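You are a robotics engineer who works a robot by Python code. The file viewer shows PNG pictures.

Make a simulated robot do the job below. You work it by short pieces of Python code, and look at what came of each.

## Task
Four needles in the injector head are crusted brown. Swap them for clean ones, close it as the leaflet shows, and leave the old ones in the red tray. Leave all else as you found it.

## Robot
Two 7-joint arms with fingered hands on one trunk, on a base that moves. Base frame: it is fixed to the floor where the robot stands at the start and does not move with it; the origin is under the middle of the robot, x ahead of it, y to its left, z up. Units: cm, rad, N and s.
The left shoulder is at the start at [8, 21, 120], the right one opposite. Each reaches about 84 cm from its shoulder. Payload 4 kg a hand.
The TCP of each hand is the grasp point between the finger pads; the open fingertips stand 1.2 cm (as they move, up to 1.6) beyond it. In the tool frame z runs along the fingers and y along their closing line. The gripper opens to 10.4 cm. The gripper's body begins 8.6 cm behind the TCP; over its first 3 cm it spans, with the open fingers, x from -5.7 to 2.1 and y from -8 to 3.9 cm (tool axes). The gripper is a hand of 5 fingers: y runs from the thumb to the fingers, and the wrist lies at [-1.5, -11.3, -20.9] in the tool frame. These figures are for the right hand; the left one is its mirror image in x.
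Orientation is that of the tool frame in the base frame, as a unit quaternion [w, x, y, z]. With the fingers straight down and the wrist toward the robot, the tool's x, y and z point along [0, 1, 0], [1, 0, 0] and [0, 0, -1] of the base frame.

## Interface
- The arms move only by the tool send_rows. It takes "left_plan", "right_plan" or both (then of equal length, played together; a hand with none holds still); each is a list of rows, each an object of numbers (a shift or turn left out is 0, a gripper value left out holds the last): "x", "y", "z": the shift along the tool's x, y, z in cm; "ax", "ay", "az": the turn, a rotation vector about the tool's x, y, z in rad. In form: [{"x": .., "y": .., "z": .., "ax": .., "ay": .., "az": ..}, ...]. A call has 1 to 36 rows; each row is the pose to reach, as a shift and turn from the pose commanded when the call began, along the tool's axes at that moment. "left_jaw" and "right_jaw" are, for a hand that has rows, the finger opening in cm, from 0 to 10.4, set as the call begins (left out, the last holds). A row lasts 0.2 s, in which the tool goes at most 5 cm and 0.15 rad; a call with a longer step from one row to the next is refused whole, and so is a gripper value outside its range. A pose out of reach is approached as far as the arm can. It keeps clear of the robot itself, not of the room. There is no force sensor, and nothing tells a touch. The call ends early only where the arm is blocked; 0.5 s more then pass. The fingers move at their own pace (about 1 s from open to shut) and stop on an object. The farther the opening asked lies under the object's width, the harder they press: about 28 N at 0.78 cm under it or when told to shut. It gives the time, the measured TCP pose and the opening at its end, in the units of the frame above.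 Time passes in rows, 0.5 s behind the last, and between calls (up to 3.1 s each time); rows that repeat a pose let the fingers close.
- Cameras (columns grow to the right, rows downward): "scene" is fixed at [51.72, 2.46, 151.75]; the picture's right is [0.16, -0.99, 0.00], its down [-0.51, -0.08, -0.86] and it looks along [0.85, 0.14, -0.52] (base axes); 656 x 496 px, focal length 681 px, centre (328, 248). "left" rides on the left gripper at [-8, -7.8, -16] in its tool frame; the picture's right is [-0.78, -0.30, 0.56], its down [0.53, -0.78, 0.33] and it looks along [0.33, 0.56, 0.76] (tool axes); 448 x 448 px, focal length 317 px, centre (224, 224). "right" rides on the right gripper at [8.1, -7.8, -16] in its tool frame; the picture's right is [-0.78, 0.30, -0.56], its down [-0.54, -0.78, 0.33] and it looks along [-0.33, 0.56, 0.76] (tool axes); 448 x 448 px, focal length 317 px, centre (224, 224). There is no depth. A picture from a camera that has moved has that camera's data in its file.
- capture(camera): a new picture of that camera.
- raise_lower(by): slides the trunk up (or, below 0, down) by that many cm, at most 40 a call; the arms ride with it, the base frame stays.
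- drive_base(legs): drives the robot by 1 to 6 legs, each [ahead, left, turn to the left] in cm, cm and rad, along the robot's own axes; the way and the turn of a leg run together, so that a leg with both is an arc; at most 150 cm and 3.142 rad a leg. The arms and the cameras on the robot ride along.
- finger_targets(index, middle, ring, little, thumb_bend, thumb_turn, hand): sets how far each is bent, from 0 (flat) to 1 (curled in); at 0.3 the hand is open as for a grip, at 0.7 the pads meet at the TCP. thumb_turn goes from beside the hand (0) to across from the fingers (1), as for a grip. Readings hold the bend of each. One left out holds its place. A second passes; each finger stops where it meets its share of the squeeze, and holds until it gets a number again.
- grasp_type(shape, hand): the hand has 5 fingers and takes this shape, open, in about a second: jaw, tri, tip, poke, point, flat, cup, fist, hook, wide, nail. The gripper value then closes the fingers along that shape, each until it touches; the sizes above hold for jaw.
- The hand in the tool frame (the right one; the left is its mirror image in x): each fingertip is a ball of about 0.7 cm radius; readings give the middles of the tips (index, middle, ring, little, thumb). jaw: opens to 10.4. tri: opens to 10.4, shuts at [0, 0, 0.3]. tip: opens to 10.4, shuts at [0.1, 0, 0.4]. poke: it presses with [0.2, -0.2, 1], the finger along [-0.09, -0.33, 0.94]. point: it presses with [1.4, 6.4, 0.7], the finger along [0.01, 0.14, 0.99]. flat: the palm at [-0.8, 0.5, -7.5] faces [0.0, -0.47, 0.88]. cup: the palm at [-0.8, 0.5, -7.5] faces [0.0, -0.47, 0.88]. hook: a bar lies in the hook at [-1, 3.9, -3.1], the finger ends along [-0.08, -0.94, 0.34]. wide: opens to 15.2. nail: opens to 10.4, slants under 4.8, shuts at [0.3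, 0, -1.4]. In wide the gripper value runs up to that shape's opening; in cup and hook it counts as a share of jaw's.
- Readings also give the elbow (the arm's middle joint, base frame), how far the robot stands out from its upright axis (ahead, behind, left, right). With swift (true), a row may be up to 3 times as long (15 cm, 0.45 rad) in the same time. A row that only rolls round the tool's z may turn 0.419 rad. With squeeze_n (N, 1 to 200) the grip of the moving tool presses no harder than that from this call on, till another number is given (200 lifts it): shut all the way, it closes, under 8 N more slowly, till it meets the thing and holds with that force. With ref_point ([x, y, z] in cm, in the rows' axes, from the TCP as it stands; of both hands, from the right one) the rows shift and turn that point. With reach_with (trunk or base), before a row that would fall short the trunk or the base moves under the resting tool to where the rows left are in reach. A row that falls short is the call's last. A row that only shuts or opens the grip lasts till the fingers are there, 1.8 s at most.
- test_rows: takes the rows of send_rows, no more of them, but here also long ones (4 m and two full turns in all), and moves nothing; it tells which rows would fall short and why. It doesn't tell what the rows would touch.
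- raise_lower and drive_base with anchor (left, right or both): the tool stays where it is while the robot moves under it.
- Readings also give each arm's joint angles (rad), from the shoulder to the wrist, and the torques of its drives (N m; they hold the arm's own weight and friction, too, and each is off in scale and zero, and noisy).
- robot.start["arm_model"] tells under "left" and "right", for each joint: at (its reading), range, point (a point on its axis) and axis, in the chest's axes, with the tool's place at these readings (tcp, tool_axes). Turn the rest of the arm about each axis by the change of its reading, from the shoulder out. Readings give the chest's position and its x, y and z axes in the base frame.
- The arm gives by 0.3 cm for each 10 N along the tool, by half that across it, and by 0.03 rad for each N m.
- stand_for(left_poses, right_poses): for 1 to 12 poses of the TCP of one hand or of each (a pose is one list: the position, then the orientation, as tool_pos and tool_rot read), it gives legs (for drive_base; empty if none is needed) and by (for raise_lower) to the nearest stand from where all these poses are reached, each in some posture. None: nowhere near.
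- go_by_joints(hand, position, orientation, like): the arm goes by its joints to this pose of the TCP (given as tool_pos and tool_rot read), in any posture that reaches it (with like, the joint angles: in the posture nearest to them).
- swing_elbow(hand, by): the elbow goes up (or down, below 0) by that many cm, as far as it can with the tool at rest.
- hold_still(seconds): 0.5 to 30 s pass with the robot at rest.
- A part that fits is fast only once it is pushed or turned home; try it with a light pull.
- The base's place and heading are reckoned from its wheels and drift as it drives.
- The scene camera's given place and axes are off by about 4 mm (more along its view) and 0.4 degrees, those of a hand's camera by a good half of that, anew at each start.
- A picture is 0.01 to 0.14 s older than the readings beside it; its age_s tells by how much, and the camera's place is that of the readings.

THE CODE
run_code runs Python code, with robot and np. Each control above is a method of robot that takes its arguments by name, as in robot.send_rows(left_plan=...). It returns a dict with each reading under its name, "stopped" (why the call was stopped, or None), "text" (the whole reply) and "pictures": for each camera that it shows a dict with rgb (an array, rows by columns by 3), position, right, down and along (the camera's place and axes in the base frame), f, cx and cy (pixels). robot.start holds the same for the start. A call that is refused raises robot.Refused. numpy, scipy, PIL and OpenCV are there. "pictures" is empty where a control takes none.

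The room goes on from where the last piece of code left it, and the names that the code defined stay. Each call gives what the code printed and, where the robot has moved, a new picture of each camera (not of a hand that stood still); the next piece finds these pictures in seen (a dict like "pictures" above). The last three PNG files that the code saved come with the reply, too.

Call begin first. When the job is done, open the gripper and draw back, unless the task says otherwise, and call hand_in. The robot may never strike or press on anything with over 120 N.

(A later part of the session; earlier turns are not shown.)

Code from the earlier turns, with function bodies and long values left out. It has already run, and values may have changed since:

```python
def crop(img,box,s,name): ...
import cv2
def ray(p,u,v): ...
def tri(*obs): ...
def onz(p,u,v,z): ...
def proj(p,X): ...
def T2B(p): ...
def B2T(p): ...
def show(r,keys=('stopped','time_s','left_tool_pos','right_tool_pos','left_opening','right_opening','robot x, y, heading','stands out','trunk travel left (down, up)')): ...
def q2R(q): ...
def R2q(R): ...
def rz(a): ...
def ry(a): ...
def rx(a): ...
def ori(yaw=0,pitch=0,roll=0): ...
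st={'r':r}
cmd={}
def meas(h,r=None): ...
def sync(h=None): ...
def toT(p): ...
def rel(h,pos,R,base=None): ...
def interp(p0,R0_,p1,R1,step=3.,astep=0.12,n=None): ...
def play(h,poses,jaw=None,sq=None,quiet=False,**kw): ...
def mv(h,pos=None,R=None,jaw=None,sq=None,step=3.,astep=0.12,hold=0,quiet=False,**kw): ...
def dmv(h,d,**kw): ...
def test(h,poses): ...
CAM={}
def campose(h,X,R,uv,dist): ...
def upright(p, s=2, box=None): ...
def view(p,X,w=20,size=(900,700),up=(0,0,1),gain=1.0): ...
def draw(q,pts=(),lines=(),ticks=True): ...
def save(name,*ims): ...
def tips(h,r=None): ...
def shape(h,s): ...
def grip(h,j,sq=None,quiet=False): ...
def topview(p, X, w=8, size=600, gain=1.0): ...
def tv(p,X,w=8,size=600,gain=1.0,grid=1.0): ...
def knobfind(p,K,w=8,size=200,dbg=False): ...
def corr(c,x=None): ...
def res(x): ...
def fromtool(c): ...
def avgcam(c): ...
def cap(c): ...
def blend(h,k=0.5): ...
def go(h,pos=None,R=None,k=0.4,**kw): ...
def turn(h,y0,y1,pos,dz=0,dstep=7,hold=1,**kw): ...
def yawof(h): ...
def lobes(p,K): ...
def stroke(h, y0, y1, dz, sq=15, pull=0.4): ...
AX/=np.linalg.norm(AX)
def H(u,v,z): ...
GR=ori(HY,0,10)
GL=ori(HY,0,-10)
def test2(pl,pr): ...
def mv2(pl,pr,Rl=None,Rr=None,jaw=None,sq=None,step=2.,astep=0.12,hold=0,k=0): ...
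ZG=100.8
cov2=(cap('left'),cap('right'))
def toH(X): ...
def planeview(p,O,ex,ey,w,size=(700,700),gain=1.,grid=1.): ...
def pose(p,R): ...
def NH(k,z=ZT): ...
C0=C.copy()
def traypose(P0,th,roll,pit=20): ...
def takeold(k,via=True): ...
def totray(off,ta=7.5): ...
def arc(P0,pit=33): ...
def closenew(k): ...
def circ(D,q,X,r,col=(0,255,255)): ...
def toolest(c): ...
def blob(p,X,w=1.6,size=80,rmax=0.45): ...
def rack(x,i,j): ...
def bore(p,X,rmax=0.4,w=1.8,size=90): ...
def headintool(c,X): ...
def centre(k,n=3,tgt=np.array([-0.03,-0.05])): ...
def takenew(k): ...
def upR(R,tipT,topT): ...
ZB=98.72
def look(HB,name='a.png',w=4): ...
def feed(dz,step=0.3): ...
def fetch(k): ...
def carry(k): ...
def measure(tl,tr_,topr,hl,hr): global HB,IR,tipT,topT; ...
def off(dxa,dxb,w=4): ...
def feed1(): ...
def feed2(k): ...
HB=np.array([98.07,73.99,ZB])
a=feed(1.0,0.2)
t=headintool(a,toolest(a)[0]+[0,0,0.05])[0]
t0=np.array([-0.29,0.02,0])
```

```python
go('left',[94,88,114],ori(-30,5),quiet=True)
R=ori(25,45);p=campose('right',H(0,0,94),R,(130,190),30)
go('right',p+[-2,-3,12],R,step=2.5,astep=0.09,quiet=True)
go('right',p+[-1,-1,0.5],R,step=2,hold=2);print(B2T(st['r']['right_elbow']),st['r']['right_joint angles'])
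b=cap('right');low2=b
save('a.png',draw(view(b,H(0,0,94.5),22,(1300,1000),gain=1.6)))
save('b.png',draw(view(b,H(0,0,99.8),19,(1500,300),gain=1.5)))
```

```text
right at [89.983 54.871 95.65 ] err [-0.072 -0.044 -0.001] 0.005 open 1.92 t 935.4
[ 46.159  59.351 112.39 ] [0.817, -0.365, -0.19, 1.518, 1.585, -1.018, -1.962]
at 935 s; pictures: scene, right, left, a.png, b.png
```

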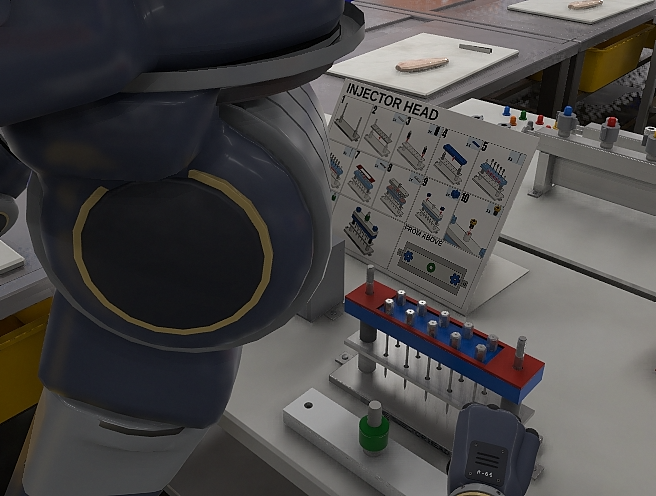

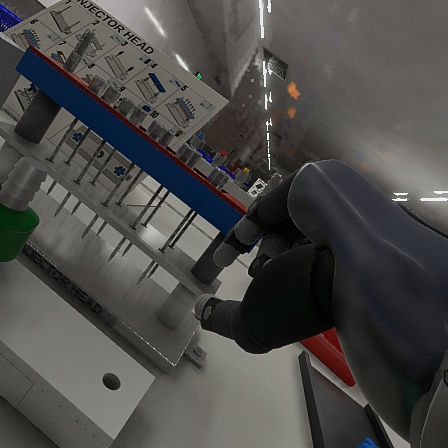

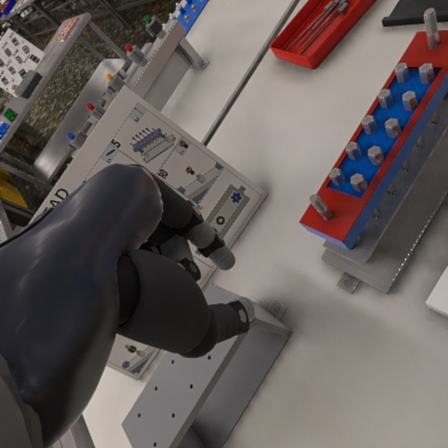

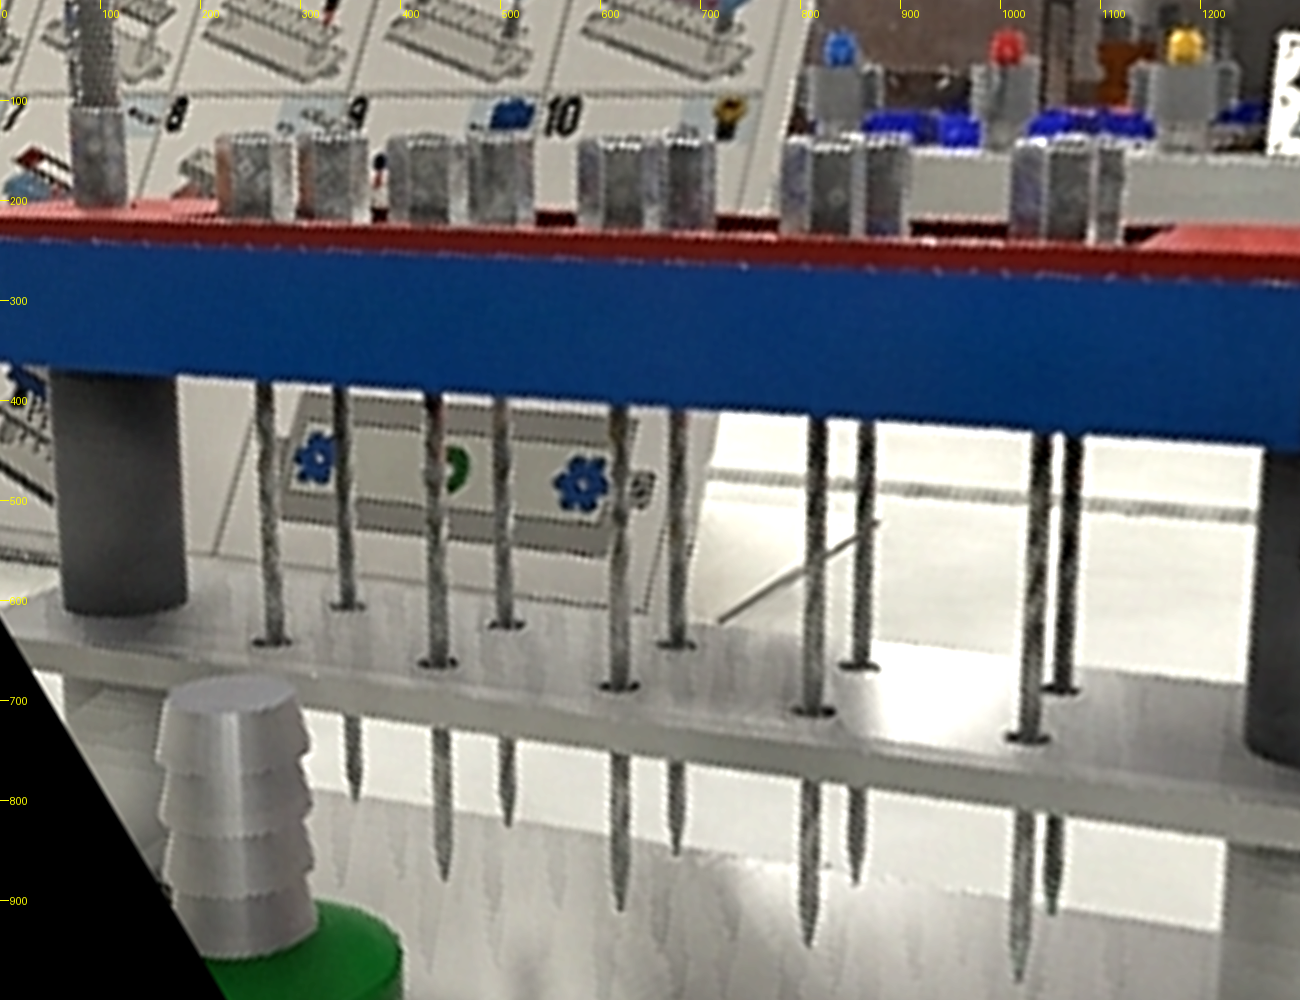

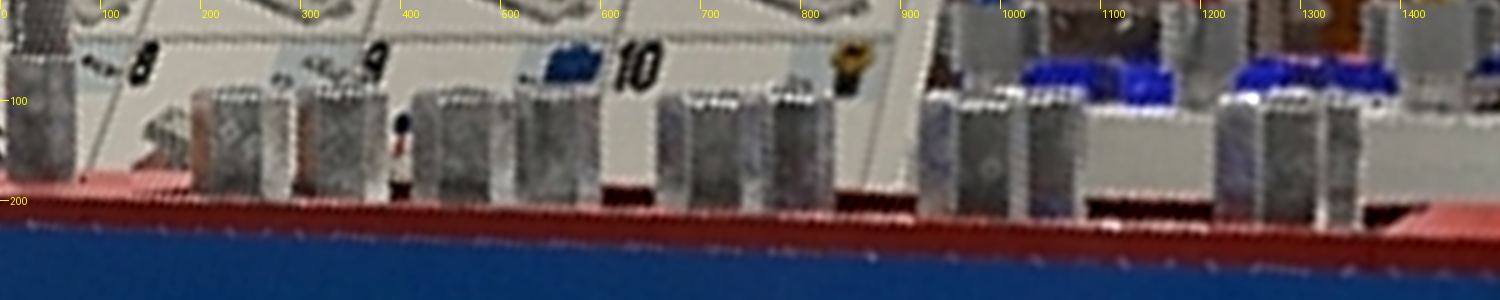

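```python
C=C0+np.array([0.055,0.13,0])
go('right',p+[-2,-3,13],R,step=2.5,quiet=True)
go('right',H(-6,-16,110),ori(0),step=2.5,astep=0.09,quiet=True)
shape('right','tri');shape('left','tri')
mv2(H(-6,13,110),H(-6,-13,110),GL,GR,jaw=7.4,step=2.5,astep=0.09,k=0.5)
mv2(H(-5,10.5,108),H(-5,-10.5,108),GL,GR,hold=2,k=0.4)
print(B2T(st['r']['left_elbow']),B2T(st['r']['right_elbow']),st['r']['left_joint angles'],st['r']['right_joint angles'])
sa,sb=cap('left'),cap('right')
mv2(H(-12.5,10.5,106),H(-12.5,-10.5,106),step=2.5,k=0.3)
mv2(H(-12.3,10.3,91.5),H(-12.3,-10.3,91.5),step=2,hold=2,k=0.3)
a,b=cap('left'),cap('right')
ZC=87.35
save('a.png',tv(a,H(-12,11,ZC),8,500),tv(b,H(-12,-11,ZC),8,500))
save('b.png',tv(sa,H(0,11,103.4),4,400,grid=.5),tv(sb,H(0,-11,103.4),4,400,grid=.5),tv(sa,H(-12,11,ZC),4,400,grid=.5),tv(sb,H(-12,-11,ZC),4,400,grid=.5))
```

```text
left [ 93.211  79.894 109.89 ] err [-0.022 -0.162 -0.11 ] [ 0.1 -0.1  0.1] open 7.3
right [ 93.687  54.211 110.01 ] err [-0.136  0.148  0.01 ] [-0.  -0.2  0.2] open 7.59
left [ 94.293  77.595 107.87 ] err [ 0.003  0.016 -0.13 ] [ 0.1 -0.1  0.1] open 7.33
right [ 94.822  56.425 108.   ] err [ 0.056 -0.16   0.   ] [-0.  -0.2  0.2] open 7.59
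[ 65.058 102.354 113.31 ] [ 59.798  47.517 110.26 ] [0.55, 0.513, -1.173, 1.885, 0.168, -1.47, 0.822] [0.51, 0.23, -0.564, 1.96, 0.209, -1.482, 0.194]
left [ 86.891  77.532 106.01 ] err [0.099 0.122 0.01 ] [0.  0.1 0. ] open 7.33
right [ 87.45   56.442 105.82 ] err [ 0.182  0.028 -0.18 ] [-0.2 -0.2  0.1] open 7.59
left [87.081 77.178 91.36 ] err [ 0.085 -0.036 -0.14 ] [-0.1  0.1  0. ] open 7.33
right [87.438 56.977 91.29 ] err [-0.025  0.358 -0.21 ] [ 0.  -0.1  0.1] open 7.59
at 949 s; pictures: scene, right, left, a.png, b.png
```

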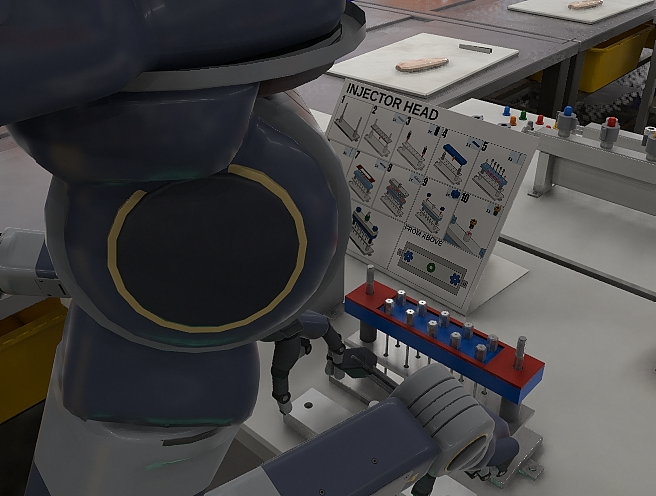

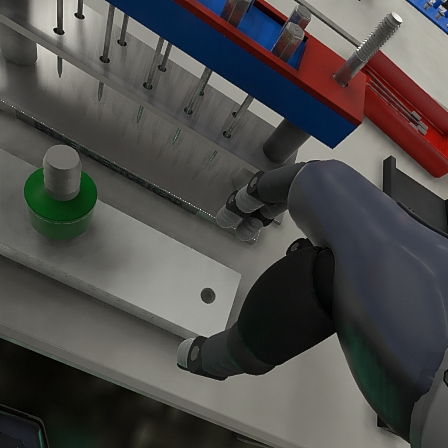

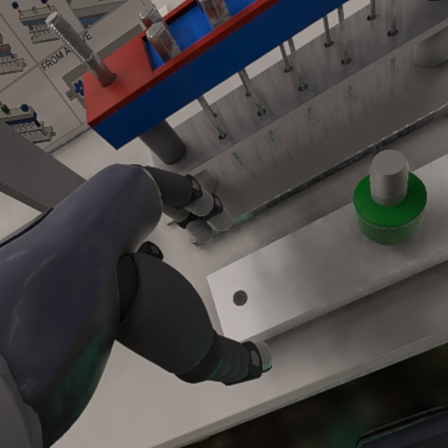

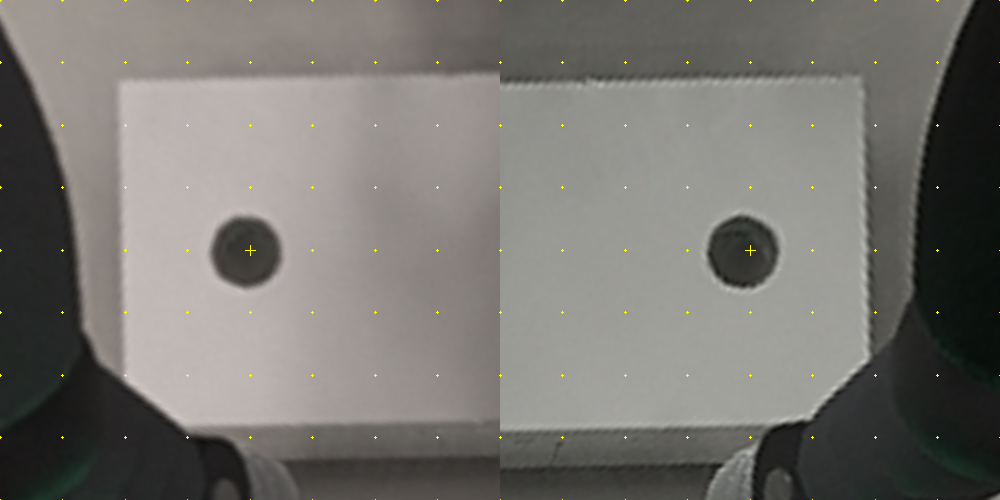

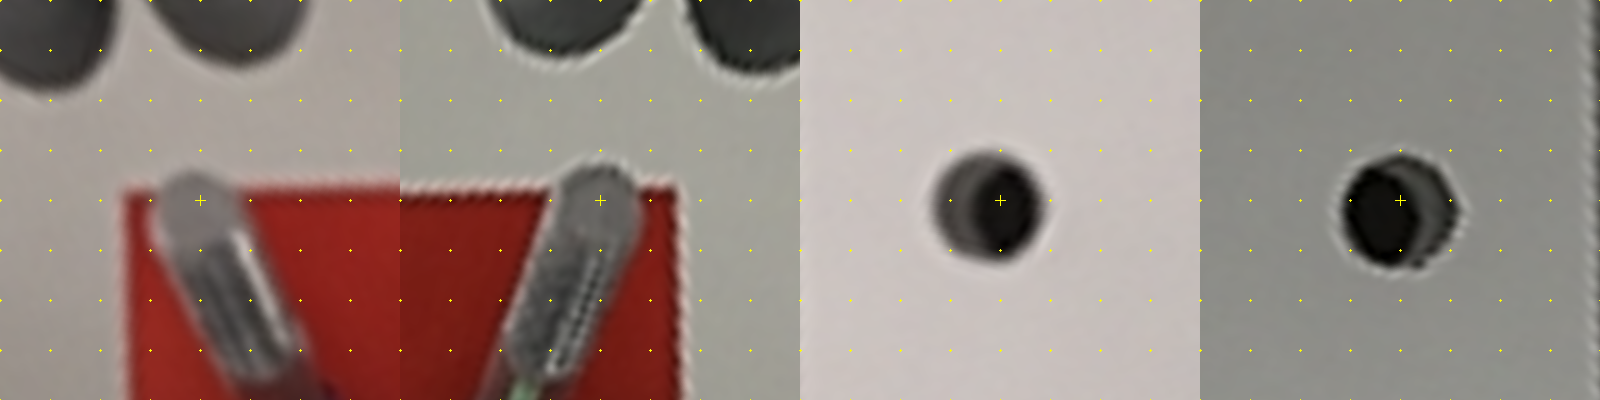

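```python
mv2(H(-12.03,10.37,88.5),H(-12.03,-10.23,88.5),step=1,hold=1,k=0.3)
mv2(H(-12.03,10.37,86.6),H(-12.03,-10.23,86.6),step=0.7,hold=1,k=0.1)
mv2(cmd['left'][0],cmd['right'][0],jaw=0,sq=20,hold=7)
def bighole(p,X,w=3,size=150):
    g=topview(p,X,w,size).astype(float).mean(2);s=size/w;Y,X_=np.mgrid[:size,:size];x=y=size/2
    for it in range(5):
        rr=np.hypot(X_-x,Y-y)/s;bg=np.median(g[(rr>0.85)&(rr<1.1)]);core=np.percentile(g[rr<0.45],80)
        wt=np.clip((bg-g)/(bg-core)*1.6-0.3,0,1)*(rr<0.85);x=(wt*X_).sum()/wt.sum();y=(wt*Y).sum()/wt.sum()
    return np.array(X,float)+[w/2-y/s,w/2-x/s,0],np.sqrt(wt.sum()/np.pi)/s
def holeT(c,sg):
    p,R=toolest(c);X=p+sg*0.7*AX+[0,0,0.75];Xh,rad=bighole(c,X);return R.T@(Xh-p),Xh,rad
a,b=cap('left'),cap('right');print(holeT(a,1),holeT(b,-1))
print('ref',holeT(cov2[0],1)[0],holeT(cov2[1],-1)[0])
mv2(H(-12.03,10.37,88),H(-12.03,-10.23,88),step=0.4)
mv2(H(-12.03,10.37,107.3),H(-12.03,-10.23,107.3),step=1.5)
a,b=cap('left'),cap('right');print(holeT(a,1),holeT(b,-1))
mv2(H(0,10.37,107.3),H(0,-10.23,107.3),step=1.5,hold=2)
a,b=cap('left'),cap('right');print(holeT(a,1),holeT(b,-1),H(0,11,0),H(0,-11,0))
```

```text
left [87.142 77.231 88.36 ] err [-0.122 -0.059 -0.14 ] [-0.1 -0.   0. ] open 7.33
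right [87.521 56.587 88.54 ] err [-0.211 -0.108  0.04 ] [-0.1 -0.   0.2] open 7.59
left [87.359 77.196 86.51 ] err [ 0.094 -0.094 -0.09 ] [-0.  -0.2  0.1] open 7.33
right [87.784 56.716 86.56 ] err [ 0.052  0.021 -0.04 ] [-0.1  0.  -0. ] open 7.59
left [87.356 77.182 86.5  ] err [ 0.082 -0.098 -0.091] [-0.  -0.1  0.1] open 4.66
right [87.778 56.724 86.55 ] err [ 0.041  0.027 -0.046] [-0.1  0.  -0. ] open 4.73
(array([ 0.731, -0.163, -0.89 ]), array([87.103, 78.076, 87.35 ]), np.float64(0.6114772455145817)) (array([-0.605, -0.317, -0.868]), array([87.45 , 55.998, 87.34 ]), np.float64(0.5757764090520496))
ref [ 0.714 -0.019 -0.886] [-0.538 -0.202 -0.857]
left [87.253 77.281 88.02 ] err [-0.012 -0.008  0.02 ] [ 0.1 -0.1  0. ] open 4.67
right [87.731 56.74  87.89 ] err [-0.001  0.045 -0.11 ] [-0.1  0.  -0. ] open 4.69
left [ 87.281  77.276 107.45 ] err [ 0.016 -0.014  0.15 ] [0.2 0.  0. ] open 4.65
right [ 87.94   56.592 107.41 ] err [ 0.208 -0.103  0.11 ] [ 0.  -0.1  0.1] open 4.66
(array([ 0.596, -0.144, -0.865]), array([ 87.114,  77.993, 108.18 ]), np.float64(0.5689036270540062)) (array([-0.557, -0.313, -0.861]), array([ 87.674,  55.982, 108.112]), np.float64(0.5669860866839553))
left [ 99.344  77.531 107.42 ] err [ 0.053 -0.032  0.12 ] [-0.1 -0.1  0.1] open 4.65
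right [ 99.783  56.976 107.3  ] err [0.024 0.008 0.   ] [ 0.1  0.2 -0.1] open 4.68
(array([ 0.601, -0.135, -0.868]), array([ 99.098,  78.302, 108.153]), np.float64(0.5666037959285046)) (array([-0.543, -0.318, -0.856]), array([ 99.564,  56.34 , 108.055]), np.float64(0.564228641474659)) [99.277 78.193  0.   ] [99.777 56.198  0.   ]
at 961 s; pictures: scene, right, left
```

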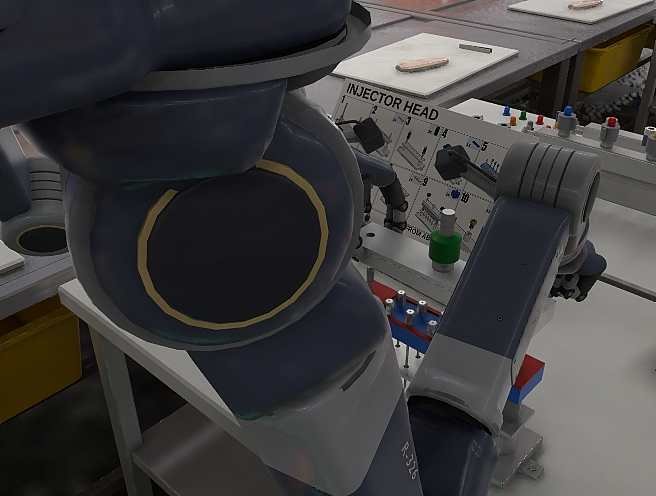

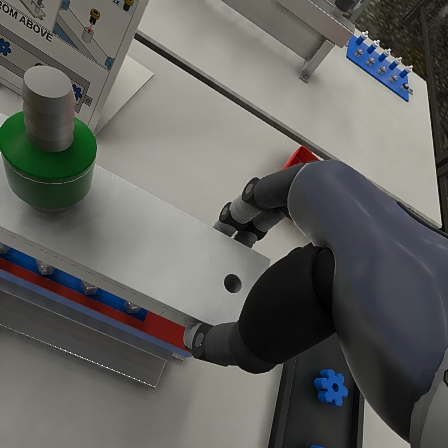

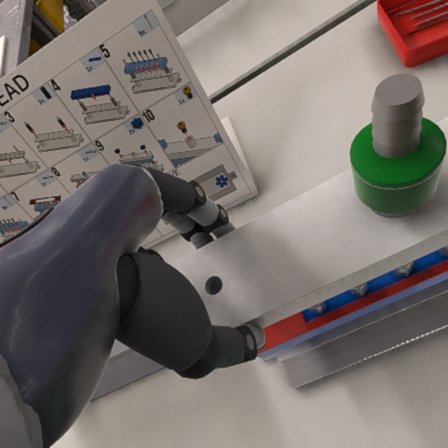

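```python
D0=np.array([0.15,-0.1,0])
mv2(H(0,10.37,ZG+4.9)+D0,H(0,-10.23,ZG+4.9)+D0,step=0.5,hold=3)
def shift(p1,X1,p2,X2,w=5,size=200):
    g1=topview(p1,X1,w,size).astype(np.float32).mean(2);g2=topview(p2,X2,w,size).astype(np.float32).mean(2)
    g1=cv2.GaussianBlur(g1,(0,0),2);g2=cv2.GaussianBlur(g2,(0,0),2);m=24
    r_=cv2.matchTemplate(g2,g1[m:-m,m:-m],cv2.TM_CCOEFF_NORMED);y,x=np.unravel_index(r_.argmax(),r_.shape)
    return np.array(X2)-np.array(X1)+np.array([-(y-m),-(x-m),0])*w/size,round(float(r_.max()),2)
def cmpcov():
    a,b=cap('left'),cap('right');out=[];ims=[]
    for c,ref,sg in((a,cov2[0],1),(b,cov2[1],-1)):
        Xc=H(-4.6,sg*13.3,86.1);s_,q_=shift(ref,Xc,c,Xc)
        Xs=H(-2.8,sg*11.5,91.5);s2,q2_=shift(ref,Xs,c,Xs,w=4,size=160)
        h0=holeT(ref,sg)[1];h1=holeT(c,sg)[1]
        print(sg,'static shift',s_,q_,s2,q2_,'hole shift',h1-h0,'=> rel',(h1-h0-s_)[:2],' hole-stud(abs)',(h1-H(0,sg*11,0))[:2],'ref abs',(h0-H(0,sg*11,0)+(C-C0))[:2])
        ims+=[draw(view(ref,H(-2,sg*10,101),10,(400,400),gain=1.2)),draw(view(c,H(-2,sg*10,101),10,(400,400),gain=1.2))]
    save('a.png',*ims);return a,b
a,b=cmpcov()
```

```text
left [ 99.5   77.48 105.66] err [ 0.058  0.017 -0.04 ] [ 0.1 -0.2  0.1] open 4.66
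right [ 99.986  56.944 105.74 ] err [0.077 0.076 0.04 ] [-0.1  0.2 -0.3] open 4.67
1 static shift [0.2   0.225 0.   ] 0.99 [0.175 0.2   0.   ] 0.99 hole shift [0.274 0.031 0.152] => rel [ 0.074 -0.194]  hole-stud(abs) [-0.007  0.019] ref abs [-0.226  0.117]
-1 static shift [0.1  0.25 0.  ] 0.92 [0.1   0.125 0.   ] 0.97 hole shift [0.09  0.048 0.113] => rel [-0.01  -0.202]  hole-stud(abs) [-0.057 -0.029] ref abs [-0.092  0.053]
at 962 s; pictures: scene, right, left, a.png
```

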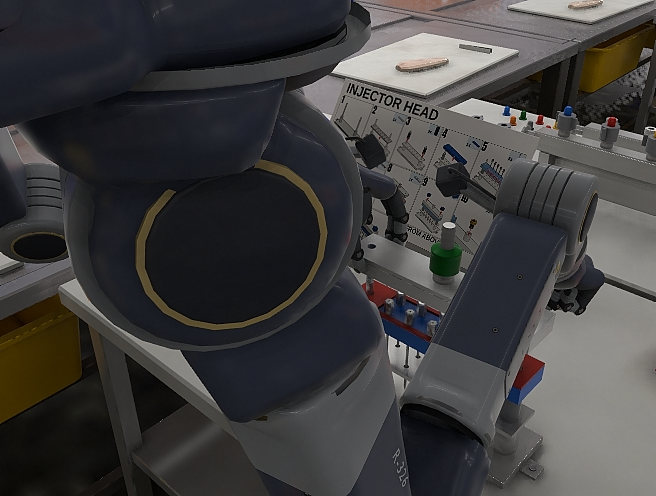

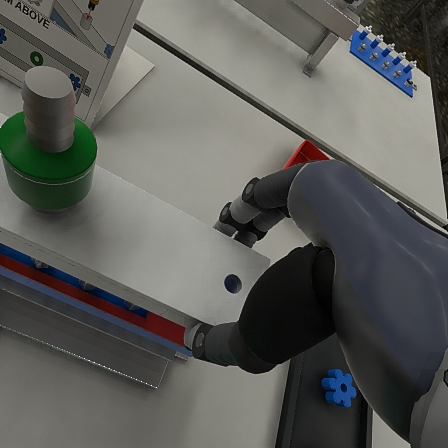

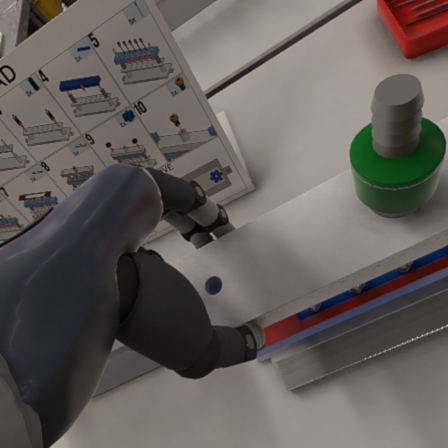

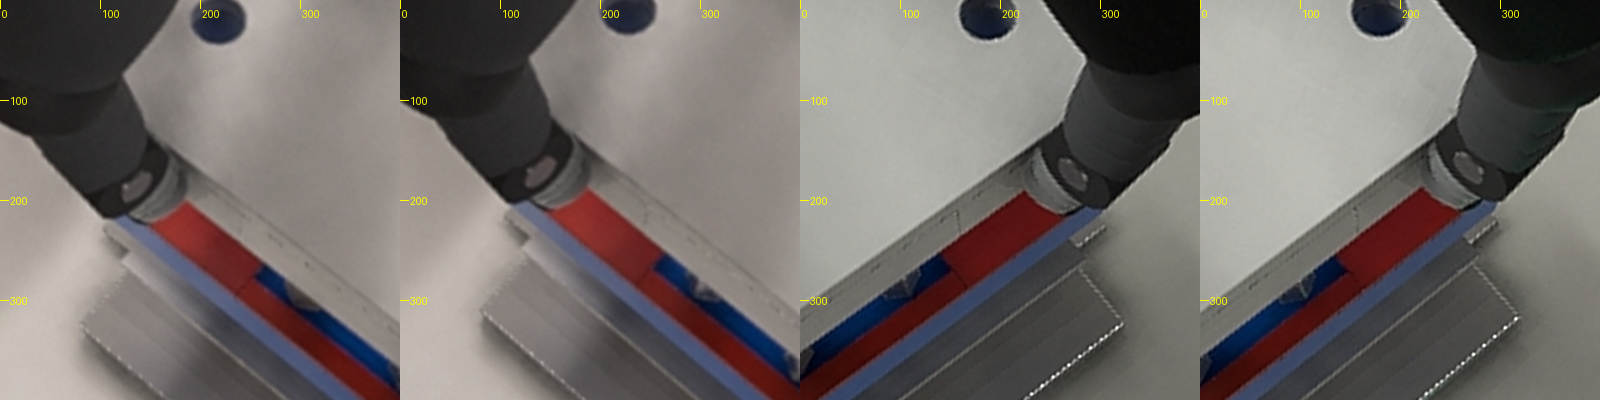

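```python
D0=D0+[0.02,0.1,0]
def cov(z,step=0.15,hold=2): return mv2(H(0,10.37,z)+D0,H(0,-10.23,z)+D0,step=step,hold=hold)
cov(ZG+4.6);cov(ZG+3.9)
a,b=cap('left'),cap('right')
save('a.png',draw(view(a,H(0,11,105.5),5,(500,500),gain=1.3)),draw(view(b,H(0,-11,105.5),5,(500,500),gain=1.3)))
```

```text
left [ 99.507  77.593 105.4  ] err [0.046 0.03  0.   ] [ 0.  -0.   0.1] open 4.65
right [100.044  57.056 105.33 ] err [ 0.115  0.087 -0.07 ] [-0.1  0.2 -0.3] open 4.64
left [ 99.51   77.571 104.75 ] err [0.049 0.008 0.05 ] [ 0.  -0.   0.1] open 4.65
right [ 99.978  56.867 104.7  ] err [ 0.049 -0.102  0.   ] [-0.1  0.2 -0.3] open 4.63
at 965 s; pictures: scene, right, left, a.png
```

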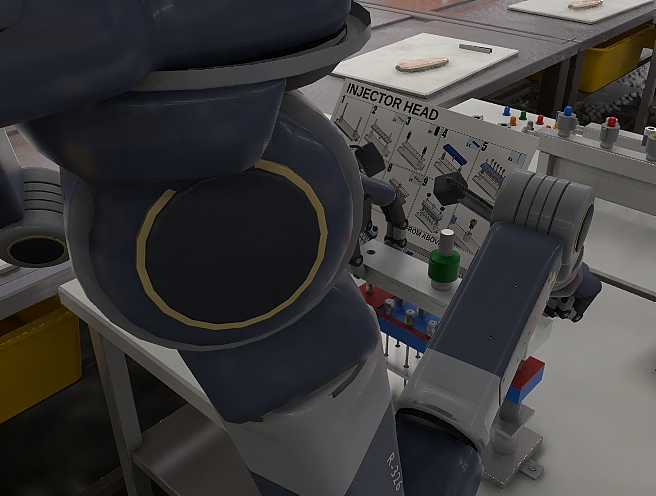

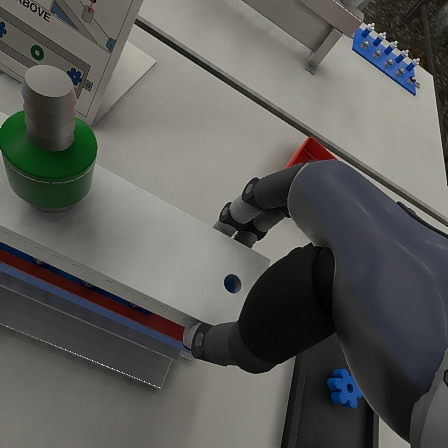

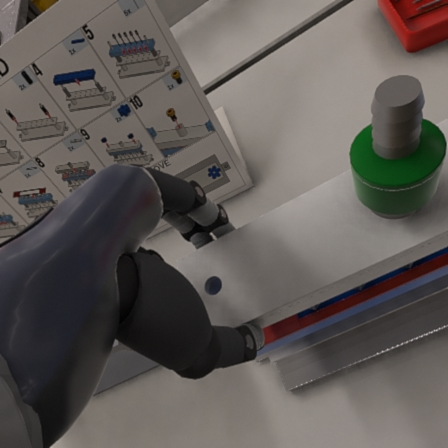

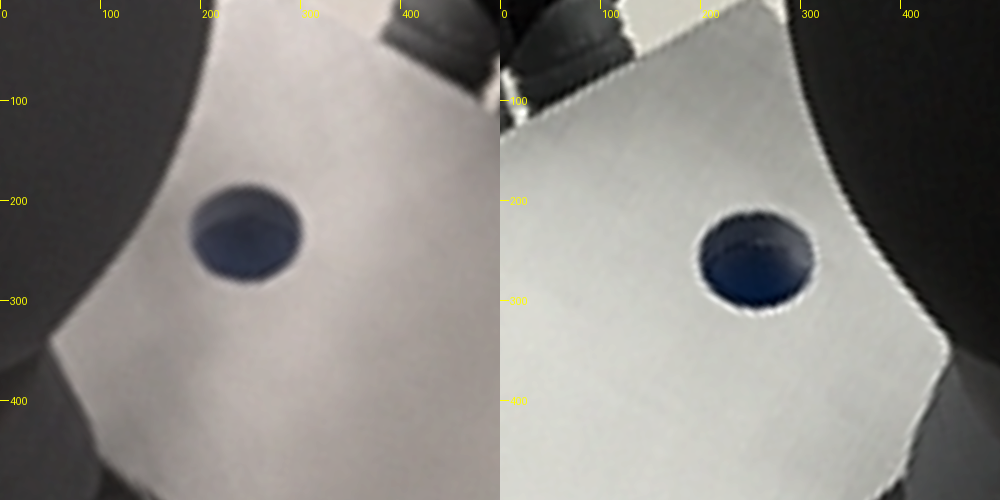

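```python
def lag(): return max(meas(h)[0][2]-cmd[h][0][2] for h in('left','right'))
for z in (3.3,2.3,1.4,0.6,0.15):
    cov(ZG+z,0.2)
    if lag()>0.25: print('lag at',z);break
a,b=cap('left'),cap('right')
save('a.png',draw(view(a,H(-1,8,100),14,(700,600))),draw(view(b,H(-1,-8,100),14,(700,600))))
```

```text
left [ 99.643  77.553 104.21 ] err [ 0.182 -0.01   0.11 ] [-0.1 -0.1  0.1] open 4.61
right [100.03   56.986 104.06 ] err [ 0.101  0.018 -0.04 ] [-0.1  0.2 -0.3] open 4.63
left [ 99.502  77.493 103.22 ] err [ 0.041 -0.07   0.12 ] [ 0.  -0.   0.1] open 4.58
right [ 99.922  56.986 103.11 ] err [-0.007  0.017  0.01 ] [-0.2  0.1 -0.3] open 4.63
left [ 99.505  77.435 102.13 ] err [ 0.044 -0.128 -0.07 ] [-0.1 -0.1  0.1] open 4.59
right [100.017  56.917 101.92 ] err [ 0.088 -0.051 -0.28 ] [-0.1  0.3 -0.3] open 4.62
left [ 99.352  77.537 101.56 ] err [-0.109 -0.026  0.16 ] [-0.1 -0.1  0.1] open 4.59
right [100.095  56.909 101.5  ] err [ 0.165 -0.059  0.1  ] [ 0.   0.1 -0.4] open 4.6
left [ 99.427  77.515 101.02 ] err [-0.034 -0.048  0.07 ] [ 0.  -0.   0.1] open 4.58
right [100.011  56.889 100.91 ] err [ 0.082 -0.079 -0.04 ] [-0.   0.3 -0.4] open 4.64
at 972 s; pictures: scene, right, left, a.png
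```

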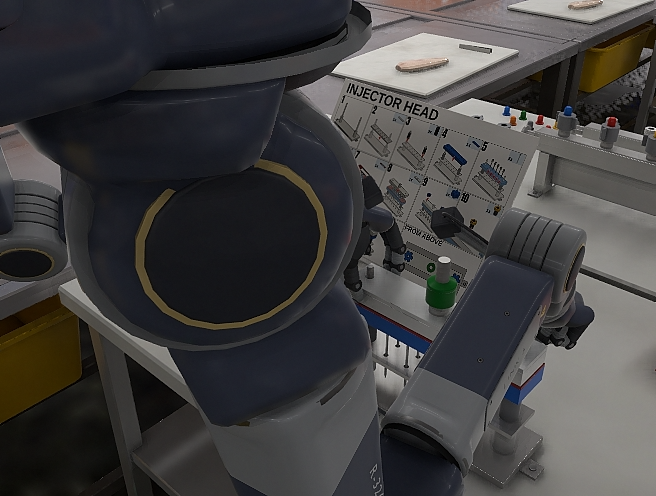

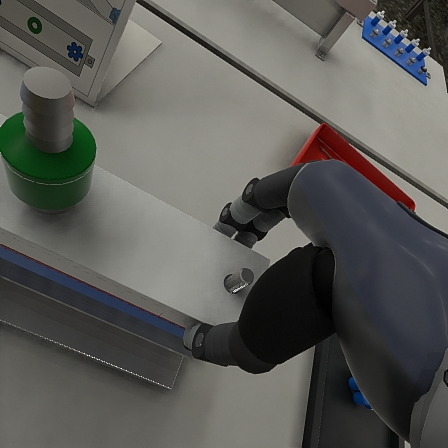

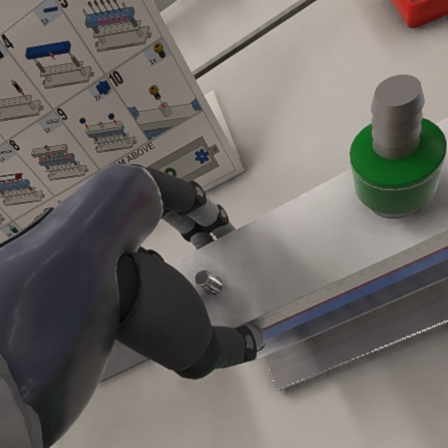

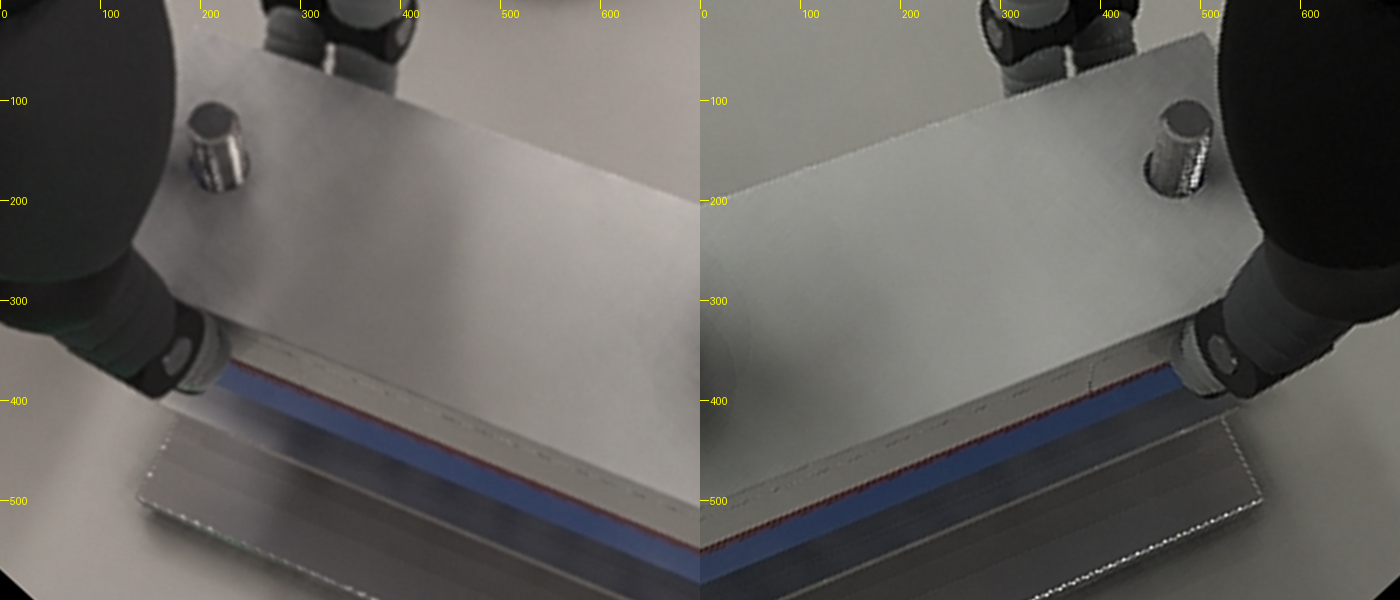

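```python
D0=D0+[0,-0.04,0]
cov(ZG-0.2);cov(ZG-0.03,hold=1)
mv2(cmd['left'][0],cmd['right'][0],jaw=7.6,hold=4)
mv2(H(0,10.37,107)+D0,H(0,-10.23,107)+D0,step=1.5,hold=2,k=0.3)
ca,cb=cap('left'),cap('right')
save('a.png',tv(ca,H(0,11,103.42),4,500,grid=.5),tv(cb,H(0,-11,103.42),4,500,grid=.5))
mv2([90,90,114],H(-3,-20,112),ori(-45,20),ori(0),step=2.5,astep=0.1,k=0.4)
shape('right','tip');shape('left','tip');grip('left',2.0,quiet=True)
```

```text
left [ 99.461  77.502 100.86 ] err [-0.001 -0.021  0.26 ] [-0.  -0.1  0.3] open 4.58
right [100.152  57.02  100.84 ] err [0.223 0.092 0.24 ] [ 0.1  0.1 -0.4] open 4.55
left [ 99.452  77.496 100.86 ] err [-0.009 -0.027  0.09 ] [-0.  -0.1  0.3] open 4.58
right [100.122  56.976 100.87 ] err [0.193 0.047 0.1  ] [ 0.1  0.1 -0.4] open 4.57
left [ 99.43   77.493 100.89 ] err [-0.031 -0.03   0.12 ] [ 0.1 -0.1  0. ] open 7.74
right [100.073  56.798 100.8  ] err [ 0.144 -0.13   0.03 ] [-0.   0.3 -0.4] open 7.82
left [ 99.438  77.607 107.15 ] err [-0.023  0.084  0.15 ] [ 0.1 -0.1  0. ] open 7.74
right [ 99.931  56.847 106.99 ] err [ 0.002 -0.081 -0.01 ] [ 0.   0.1 -0.4] open 7.82
left [ 89.77   89.974 114.14 ] err [-0.23  -0.026  0.14 ] [-0.2  0.  -0.3] open 7.74
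right [ 97.067  47.009 112.07 ] err [ 0.085 -0.124  0.07 ] [0.2 0.  0.1] open 7.82
at 984 s; pictures: scene, right, left, a.png
```

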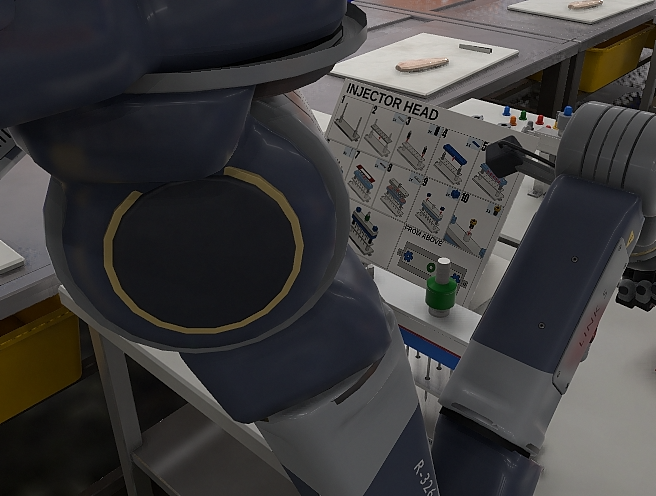

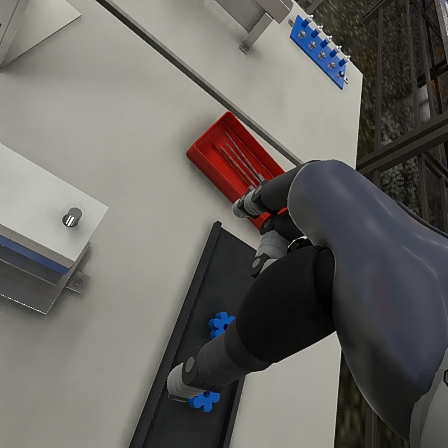

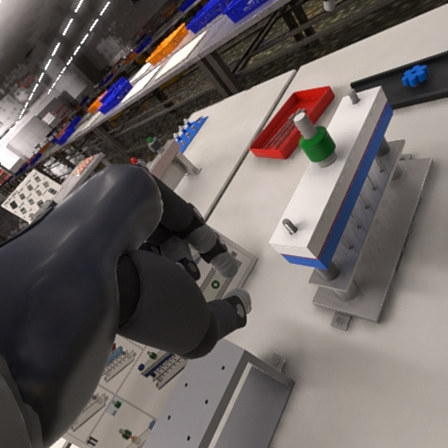

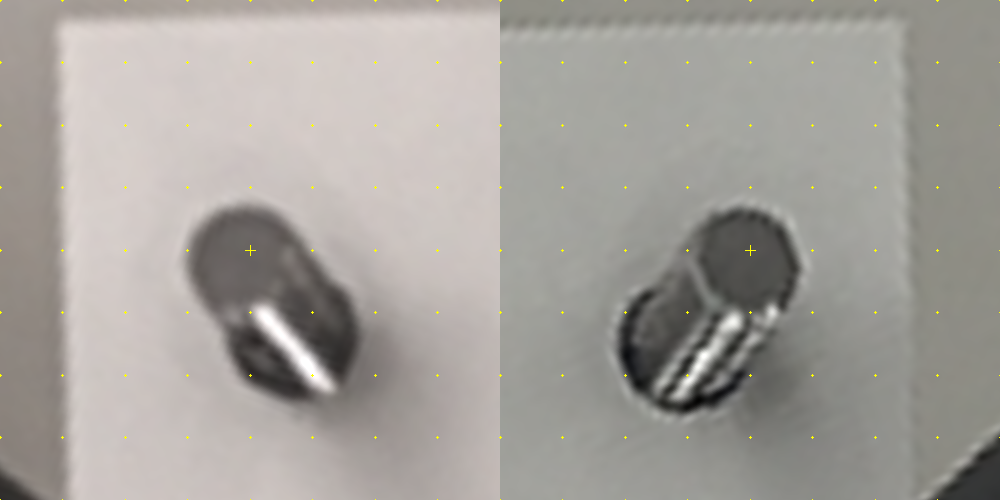

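```python
def lobeangle(c,K):
    im=topview(c,K,6,240).astype(float);bl=((im[...,2]-im[...,0]>25)&(im[...,2]>1.6*im[...,0])).astype(float)
    th=np.radians(np.arange(0,360,2));prof=[]
    for t in th: prof.append(bl[int(round(120-1.95*40*np.cos(t))),int(round(120-1.95*40*np.sin(t)))])
    prof=np.array(prof);cd=c['position']-K;far=np.cos(th-np.arctan2(cd[1],cd[0]))<-0.05
    z_=((prof-prof[far].mean())*far*np.exp(6j*th)).sum();return (np.degrees(np.angle(z_))/6+30+30)%60-30
def pickknob(K):
    go('right',K+[0,0,12],ori(1),jaw=6,quiet=True)
    go('right',K+[0,0,4],ori(1),step=2,hold=2,quiet=True)
    b=cap('right');f=knobfind(b,K);Kx=f[0];ya=lobeangle(b,Kx);print('knob',Kx,f[2],'notch yaw',ya)
    go('right',[Kx[0],Kx[1],K[2]-0.6],ori(ya),step=1,hold=2,k=0.2)
    b1=cap('right');f=knobfind(b1,Kx);p,R=toolest(b1);t=R.T@(f[0]-p);print('in tool',t)
    if np.linalg.norm(t[:2])>0.1: dmv('right',R@np.r_[t[:2]*0.8,0],hold=2)
    grip('right',0,sq=12);print(tips('right')[[0,4]])
    b2=cap('right');dmv('right',[0,0,3],step=0.6,hold=1);b3=cap('right')
    for c in (b2,b3):
        p,R=toolest(c);f=knobfind(c,p+[0,0,0.6]);print('in tool',R.T@(f[0]-p),f[2])
    save('a.png',tv(b,Kx,8,500),tv(b2,Kx,8,500),tv(b3,toolest(b3)[0]+[0,0,0.6],8,500))
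pickknob(np.array([94.0,31.2,88.0]))
```

```text
knob [94.051 31.195 88.   ] 0.500413939323819 notch yaw 1.065007098254867
right at [94.056 31.098 87.45 ] err [ 0.004 -0.097  0.05 ] 0.005 open 5.77 t 988.9
in tool [ 0.014  0.02  -0.606]
right at [94.05  31.106 87.44 ] err [-0.002 -0.069  0.03 ] 0.004 open 3.11 t 991.0
[[ 0.04  1.93  0.3 ]
 [ 0.03 -2.34  0.29]]
right at [94.075 31.231 90.4  ] err [ 0.022  0.056 -0.01 ] 0.006 open 3.04 t 992.4
in tool [-0.016 -0.223 -0.6  ] 0.4949824912860576
in tool [ 0.026 -0.227 -0.6  ] 0.49304114877476707
at 992 s; pictures: scene, right, a.png
```

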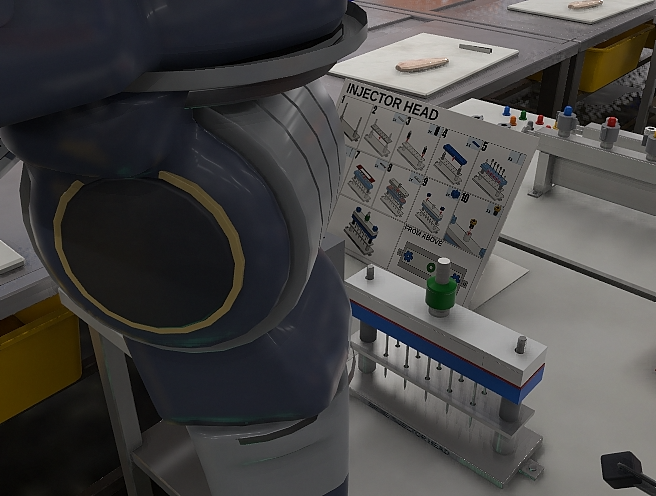

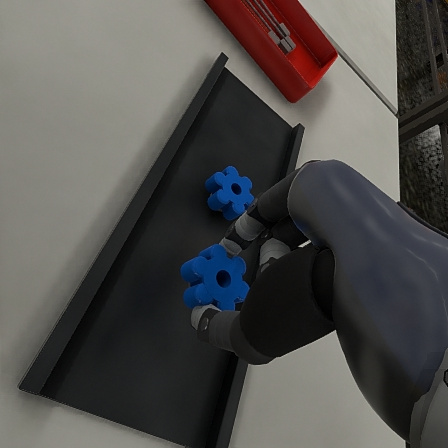

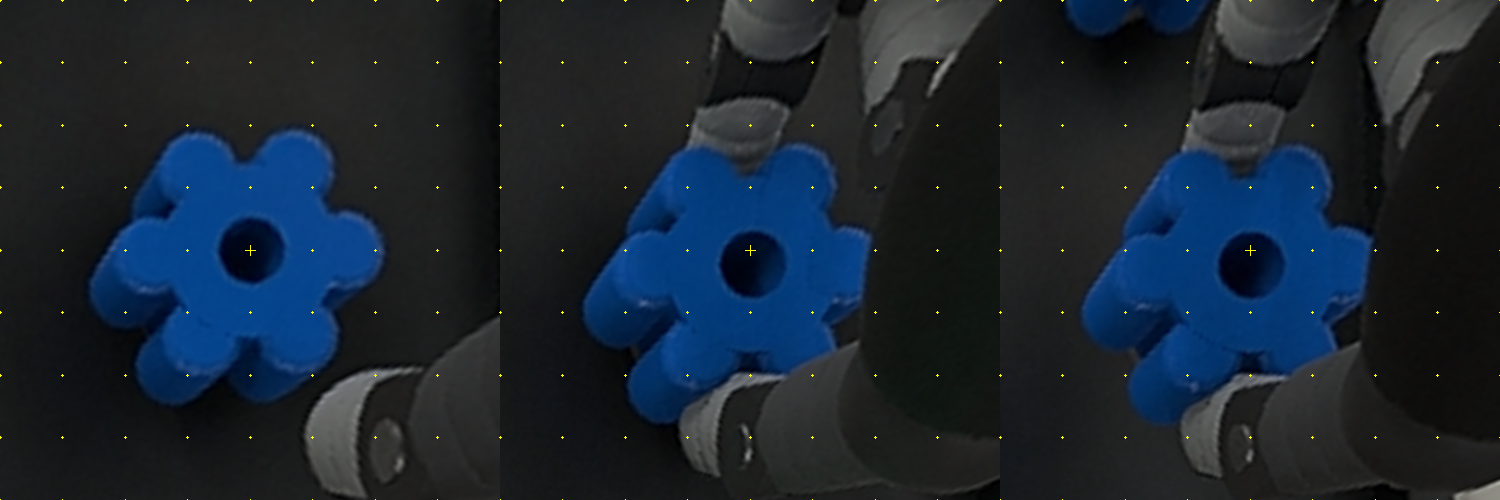

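```python
kT=np.array([0.02,-0.22,0])
SR=H(0,-11,0)+[-0.02,0.04,0];SL=H(0,11,0)+[0,0.06,0]
def kpose(S,z,yaw): R=ori(yaw);return np.array([S[0],S[1],z])-R@kT,R
go('right',[95,33,110],ori(10),step=2.5,quiet=True)
go('right',*kpose(SR,109,45),step=2.5,astep=0.1,quiet=True)
R=ori(-35,35);p=campose('left',SR+[0,0,103.5],R,(350,190),30);print(p,p+R@CAM['left'][0])
t=test('left',[(p,R)]);print(t)
```

```text
[ 95.614  70.104 108.145] [ 78.209  72.395 116.716]
every row is in reach
left fingertips at the last pose, as now bent (base frame): [[119.2, 3.0, 108.8], [118.4, 7.6, 111.8], [119.6, 8.9, 112.2], [120.5, 9.9, 112.7], [118.1, 5.7, 106.9]]
at 997 s; pictures: scene, right
```

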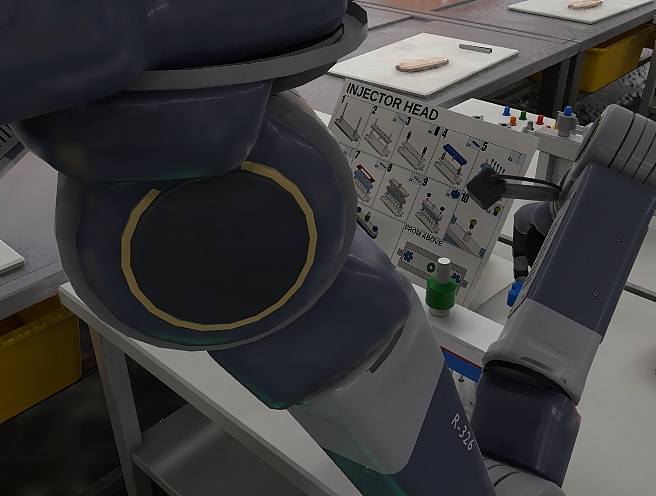

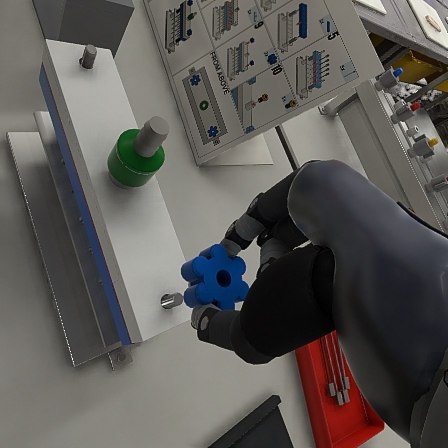

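```python
go('left',[88,80,112],R,quiet=True);go('left',[91,73.5,106],R,hold=2,quiet=True)
b0=cap('right')
go('right',*kpose(SR,105.7,45),step=1,hold=3,k=0.3)
a=cap('left');b=cap('right')
def knobview(S,a,b0,b):
    qa=view(a,[S[0],S[1],103.8],6,(600,600),gain=1.2)
    p,R=toolest(b);f=knobfind(b,p+[0,0,0.6]);print('knob centre',f[0],'in tool',R.T@(f[0]-p),'stud',S)
    save('a.png',tv(b0,[S[0],S[1],103.38],3,600,grid=.5,gain=1.3),draw(qa,[[S[0],S[1],103.38],[f[0][0],f[0][1],p[2]-2.0]]));return qa
qa=knobview(SR,a,b0,b);print(b0['position'])
```

```text
right at [ 99.831  56.369 105.62 ] err [-0.095 -0.011 -0.08 ] 0.003 open 2.99 t 1001.8
knob centre [ 99.651  56.235 106.285] in tool [ 0.004 -0.21  -0.6  ] stud [99.757 56.238  0.   ]
[ 88.516  56.355 125.024]
at 1002 s; pictures: scene, right, left, a.png
```

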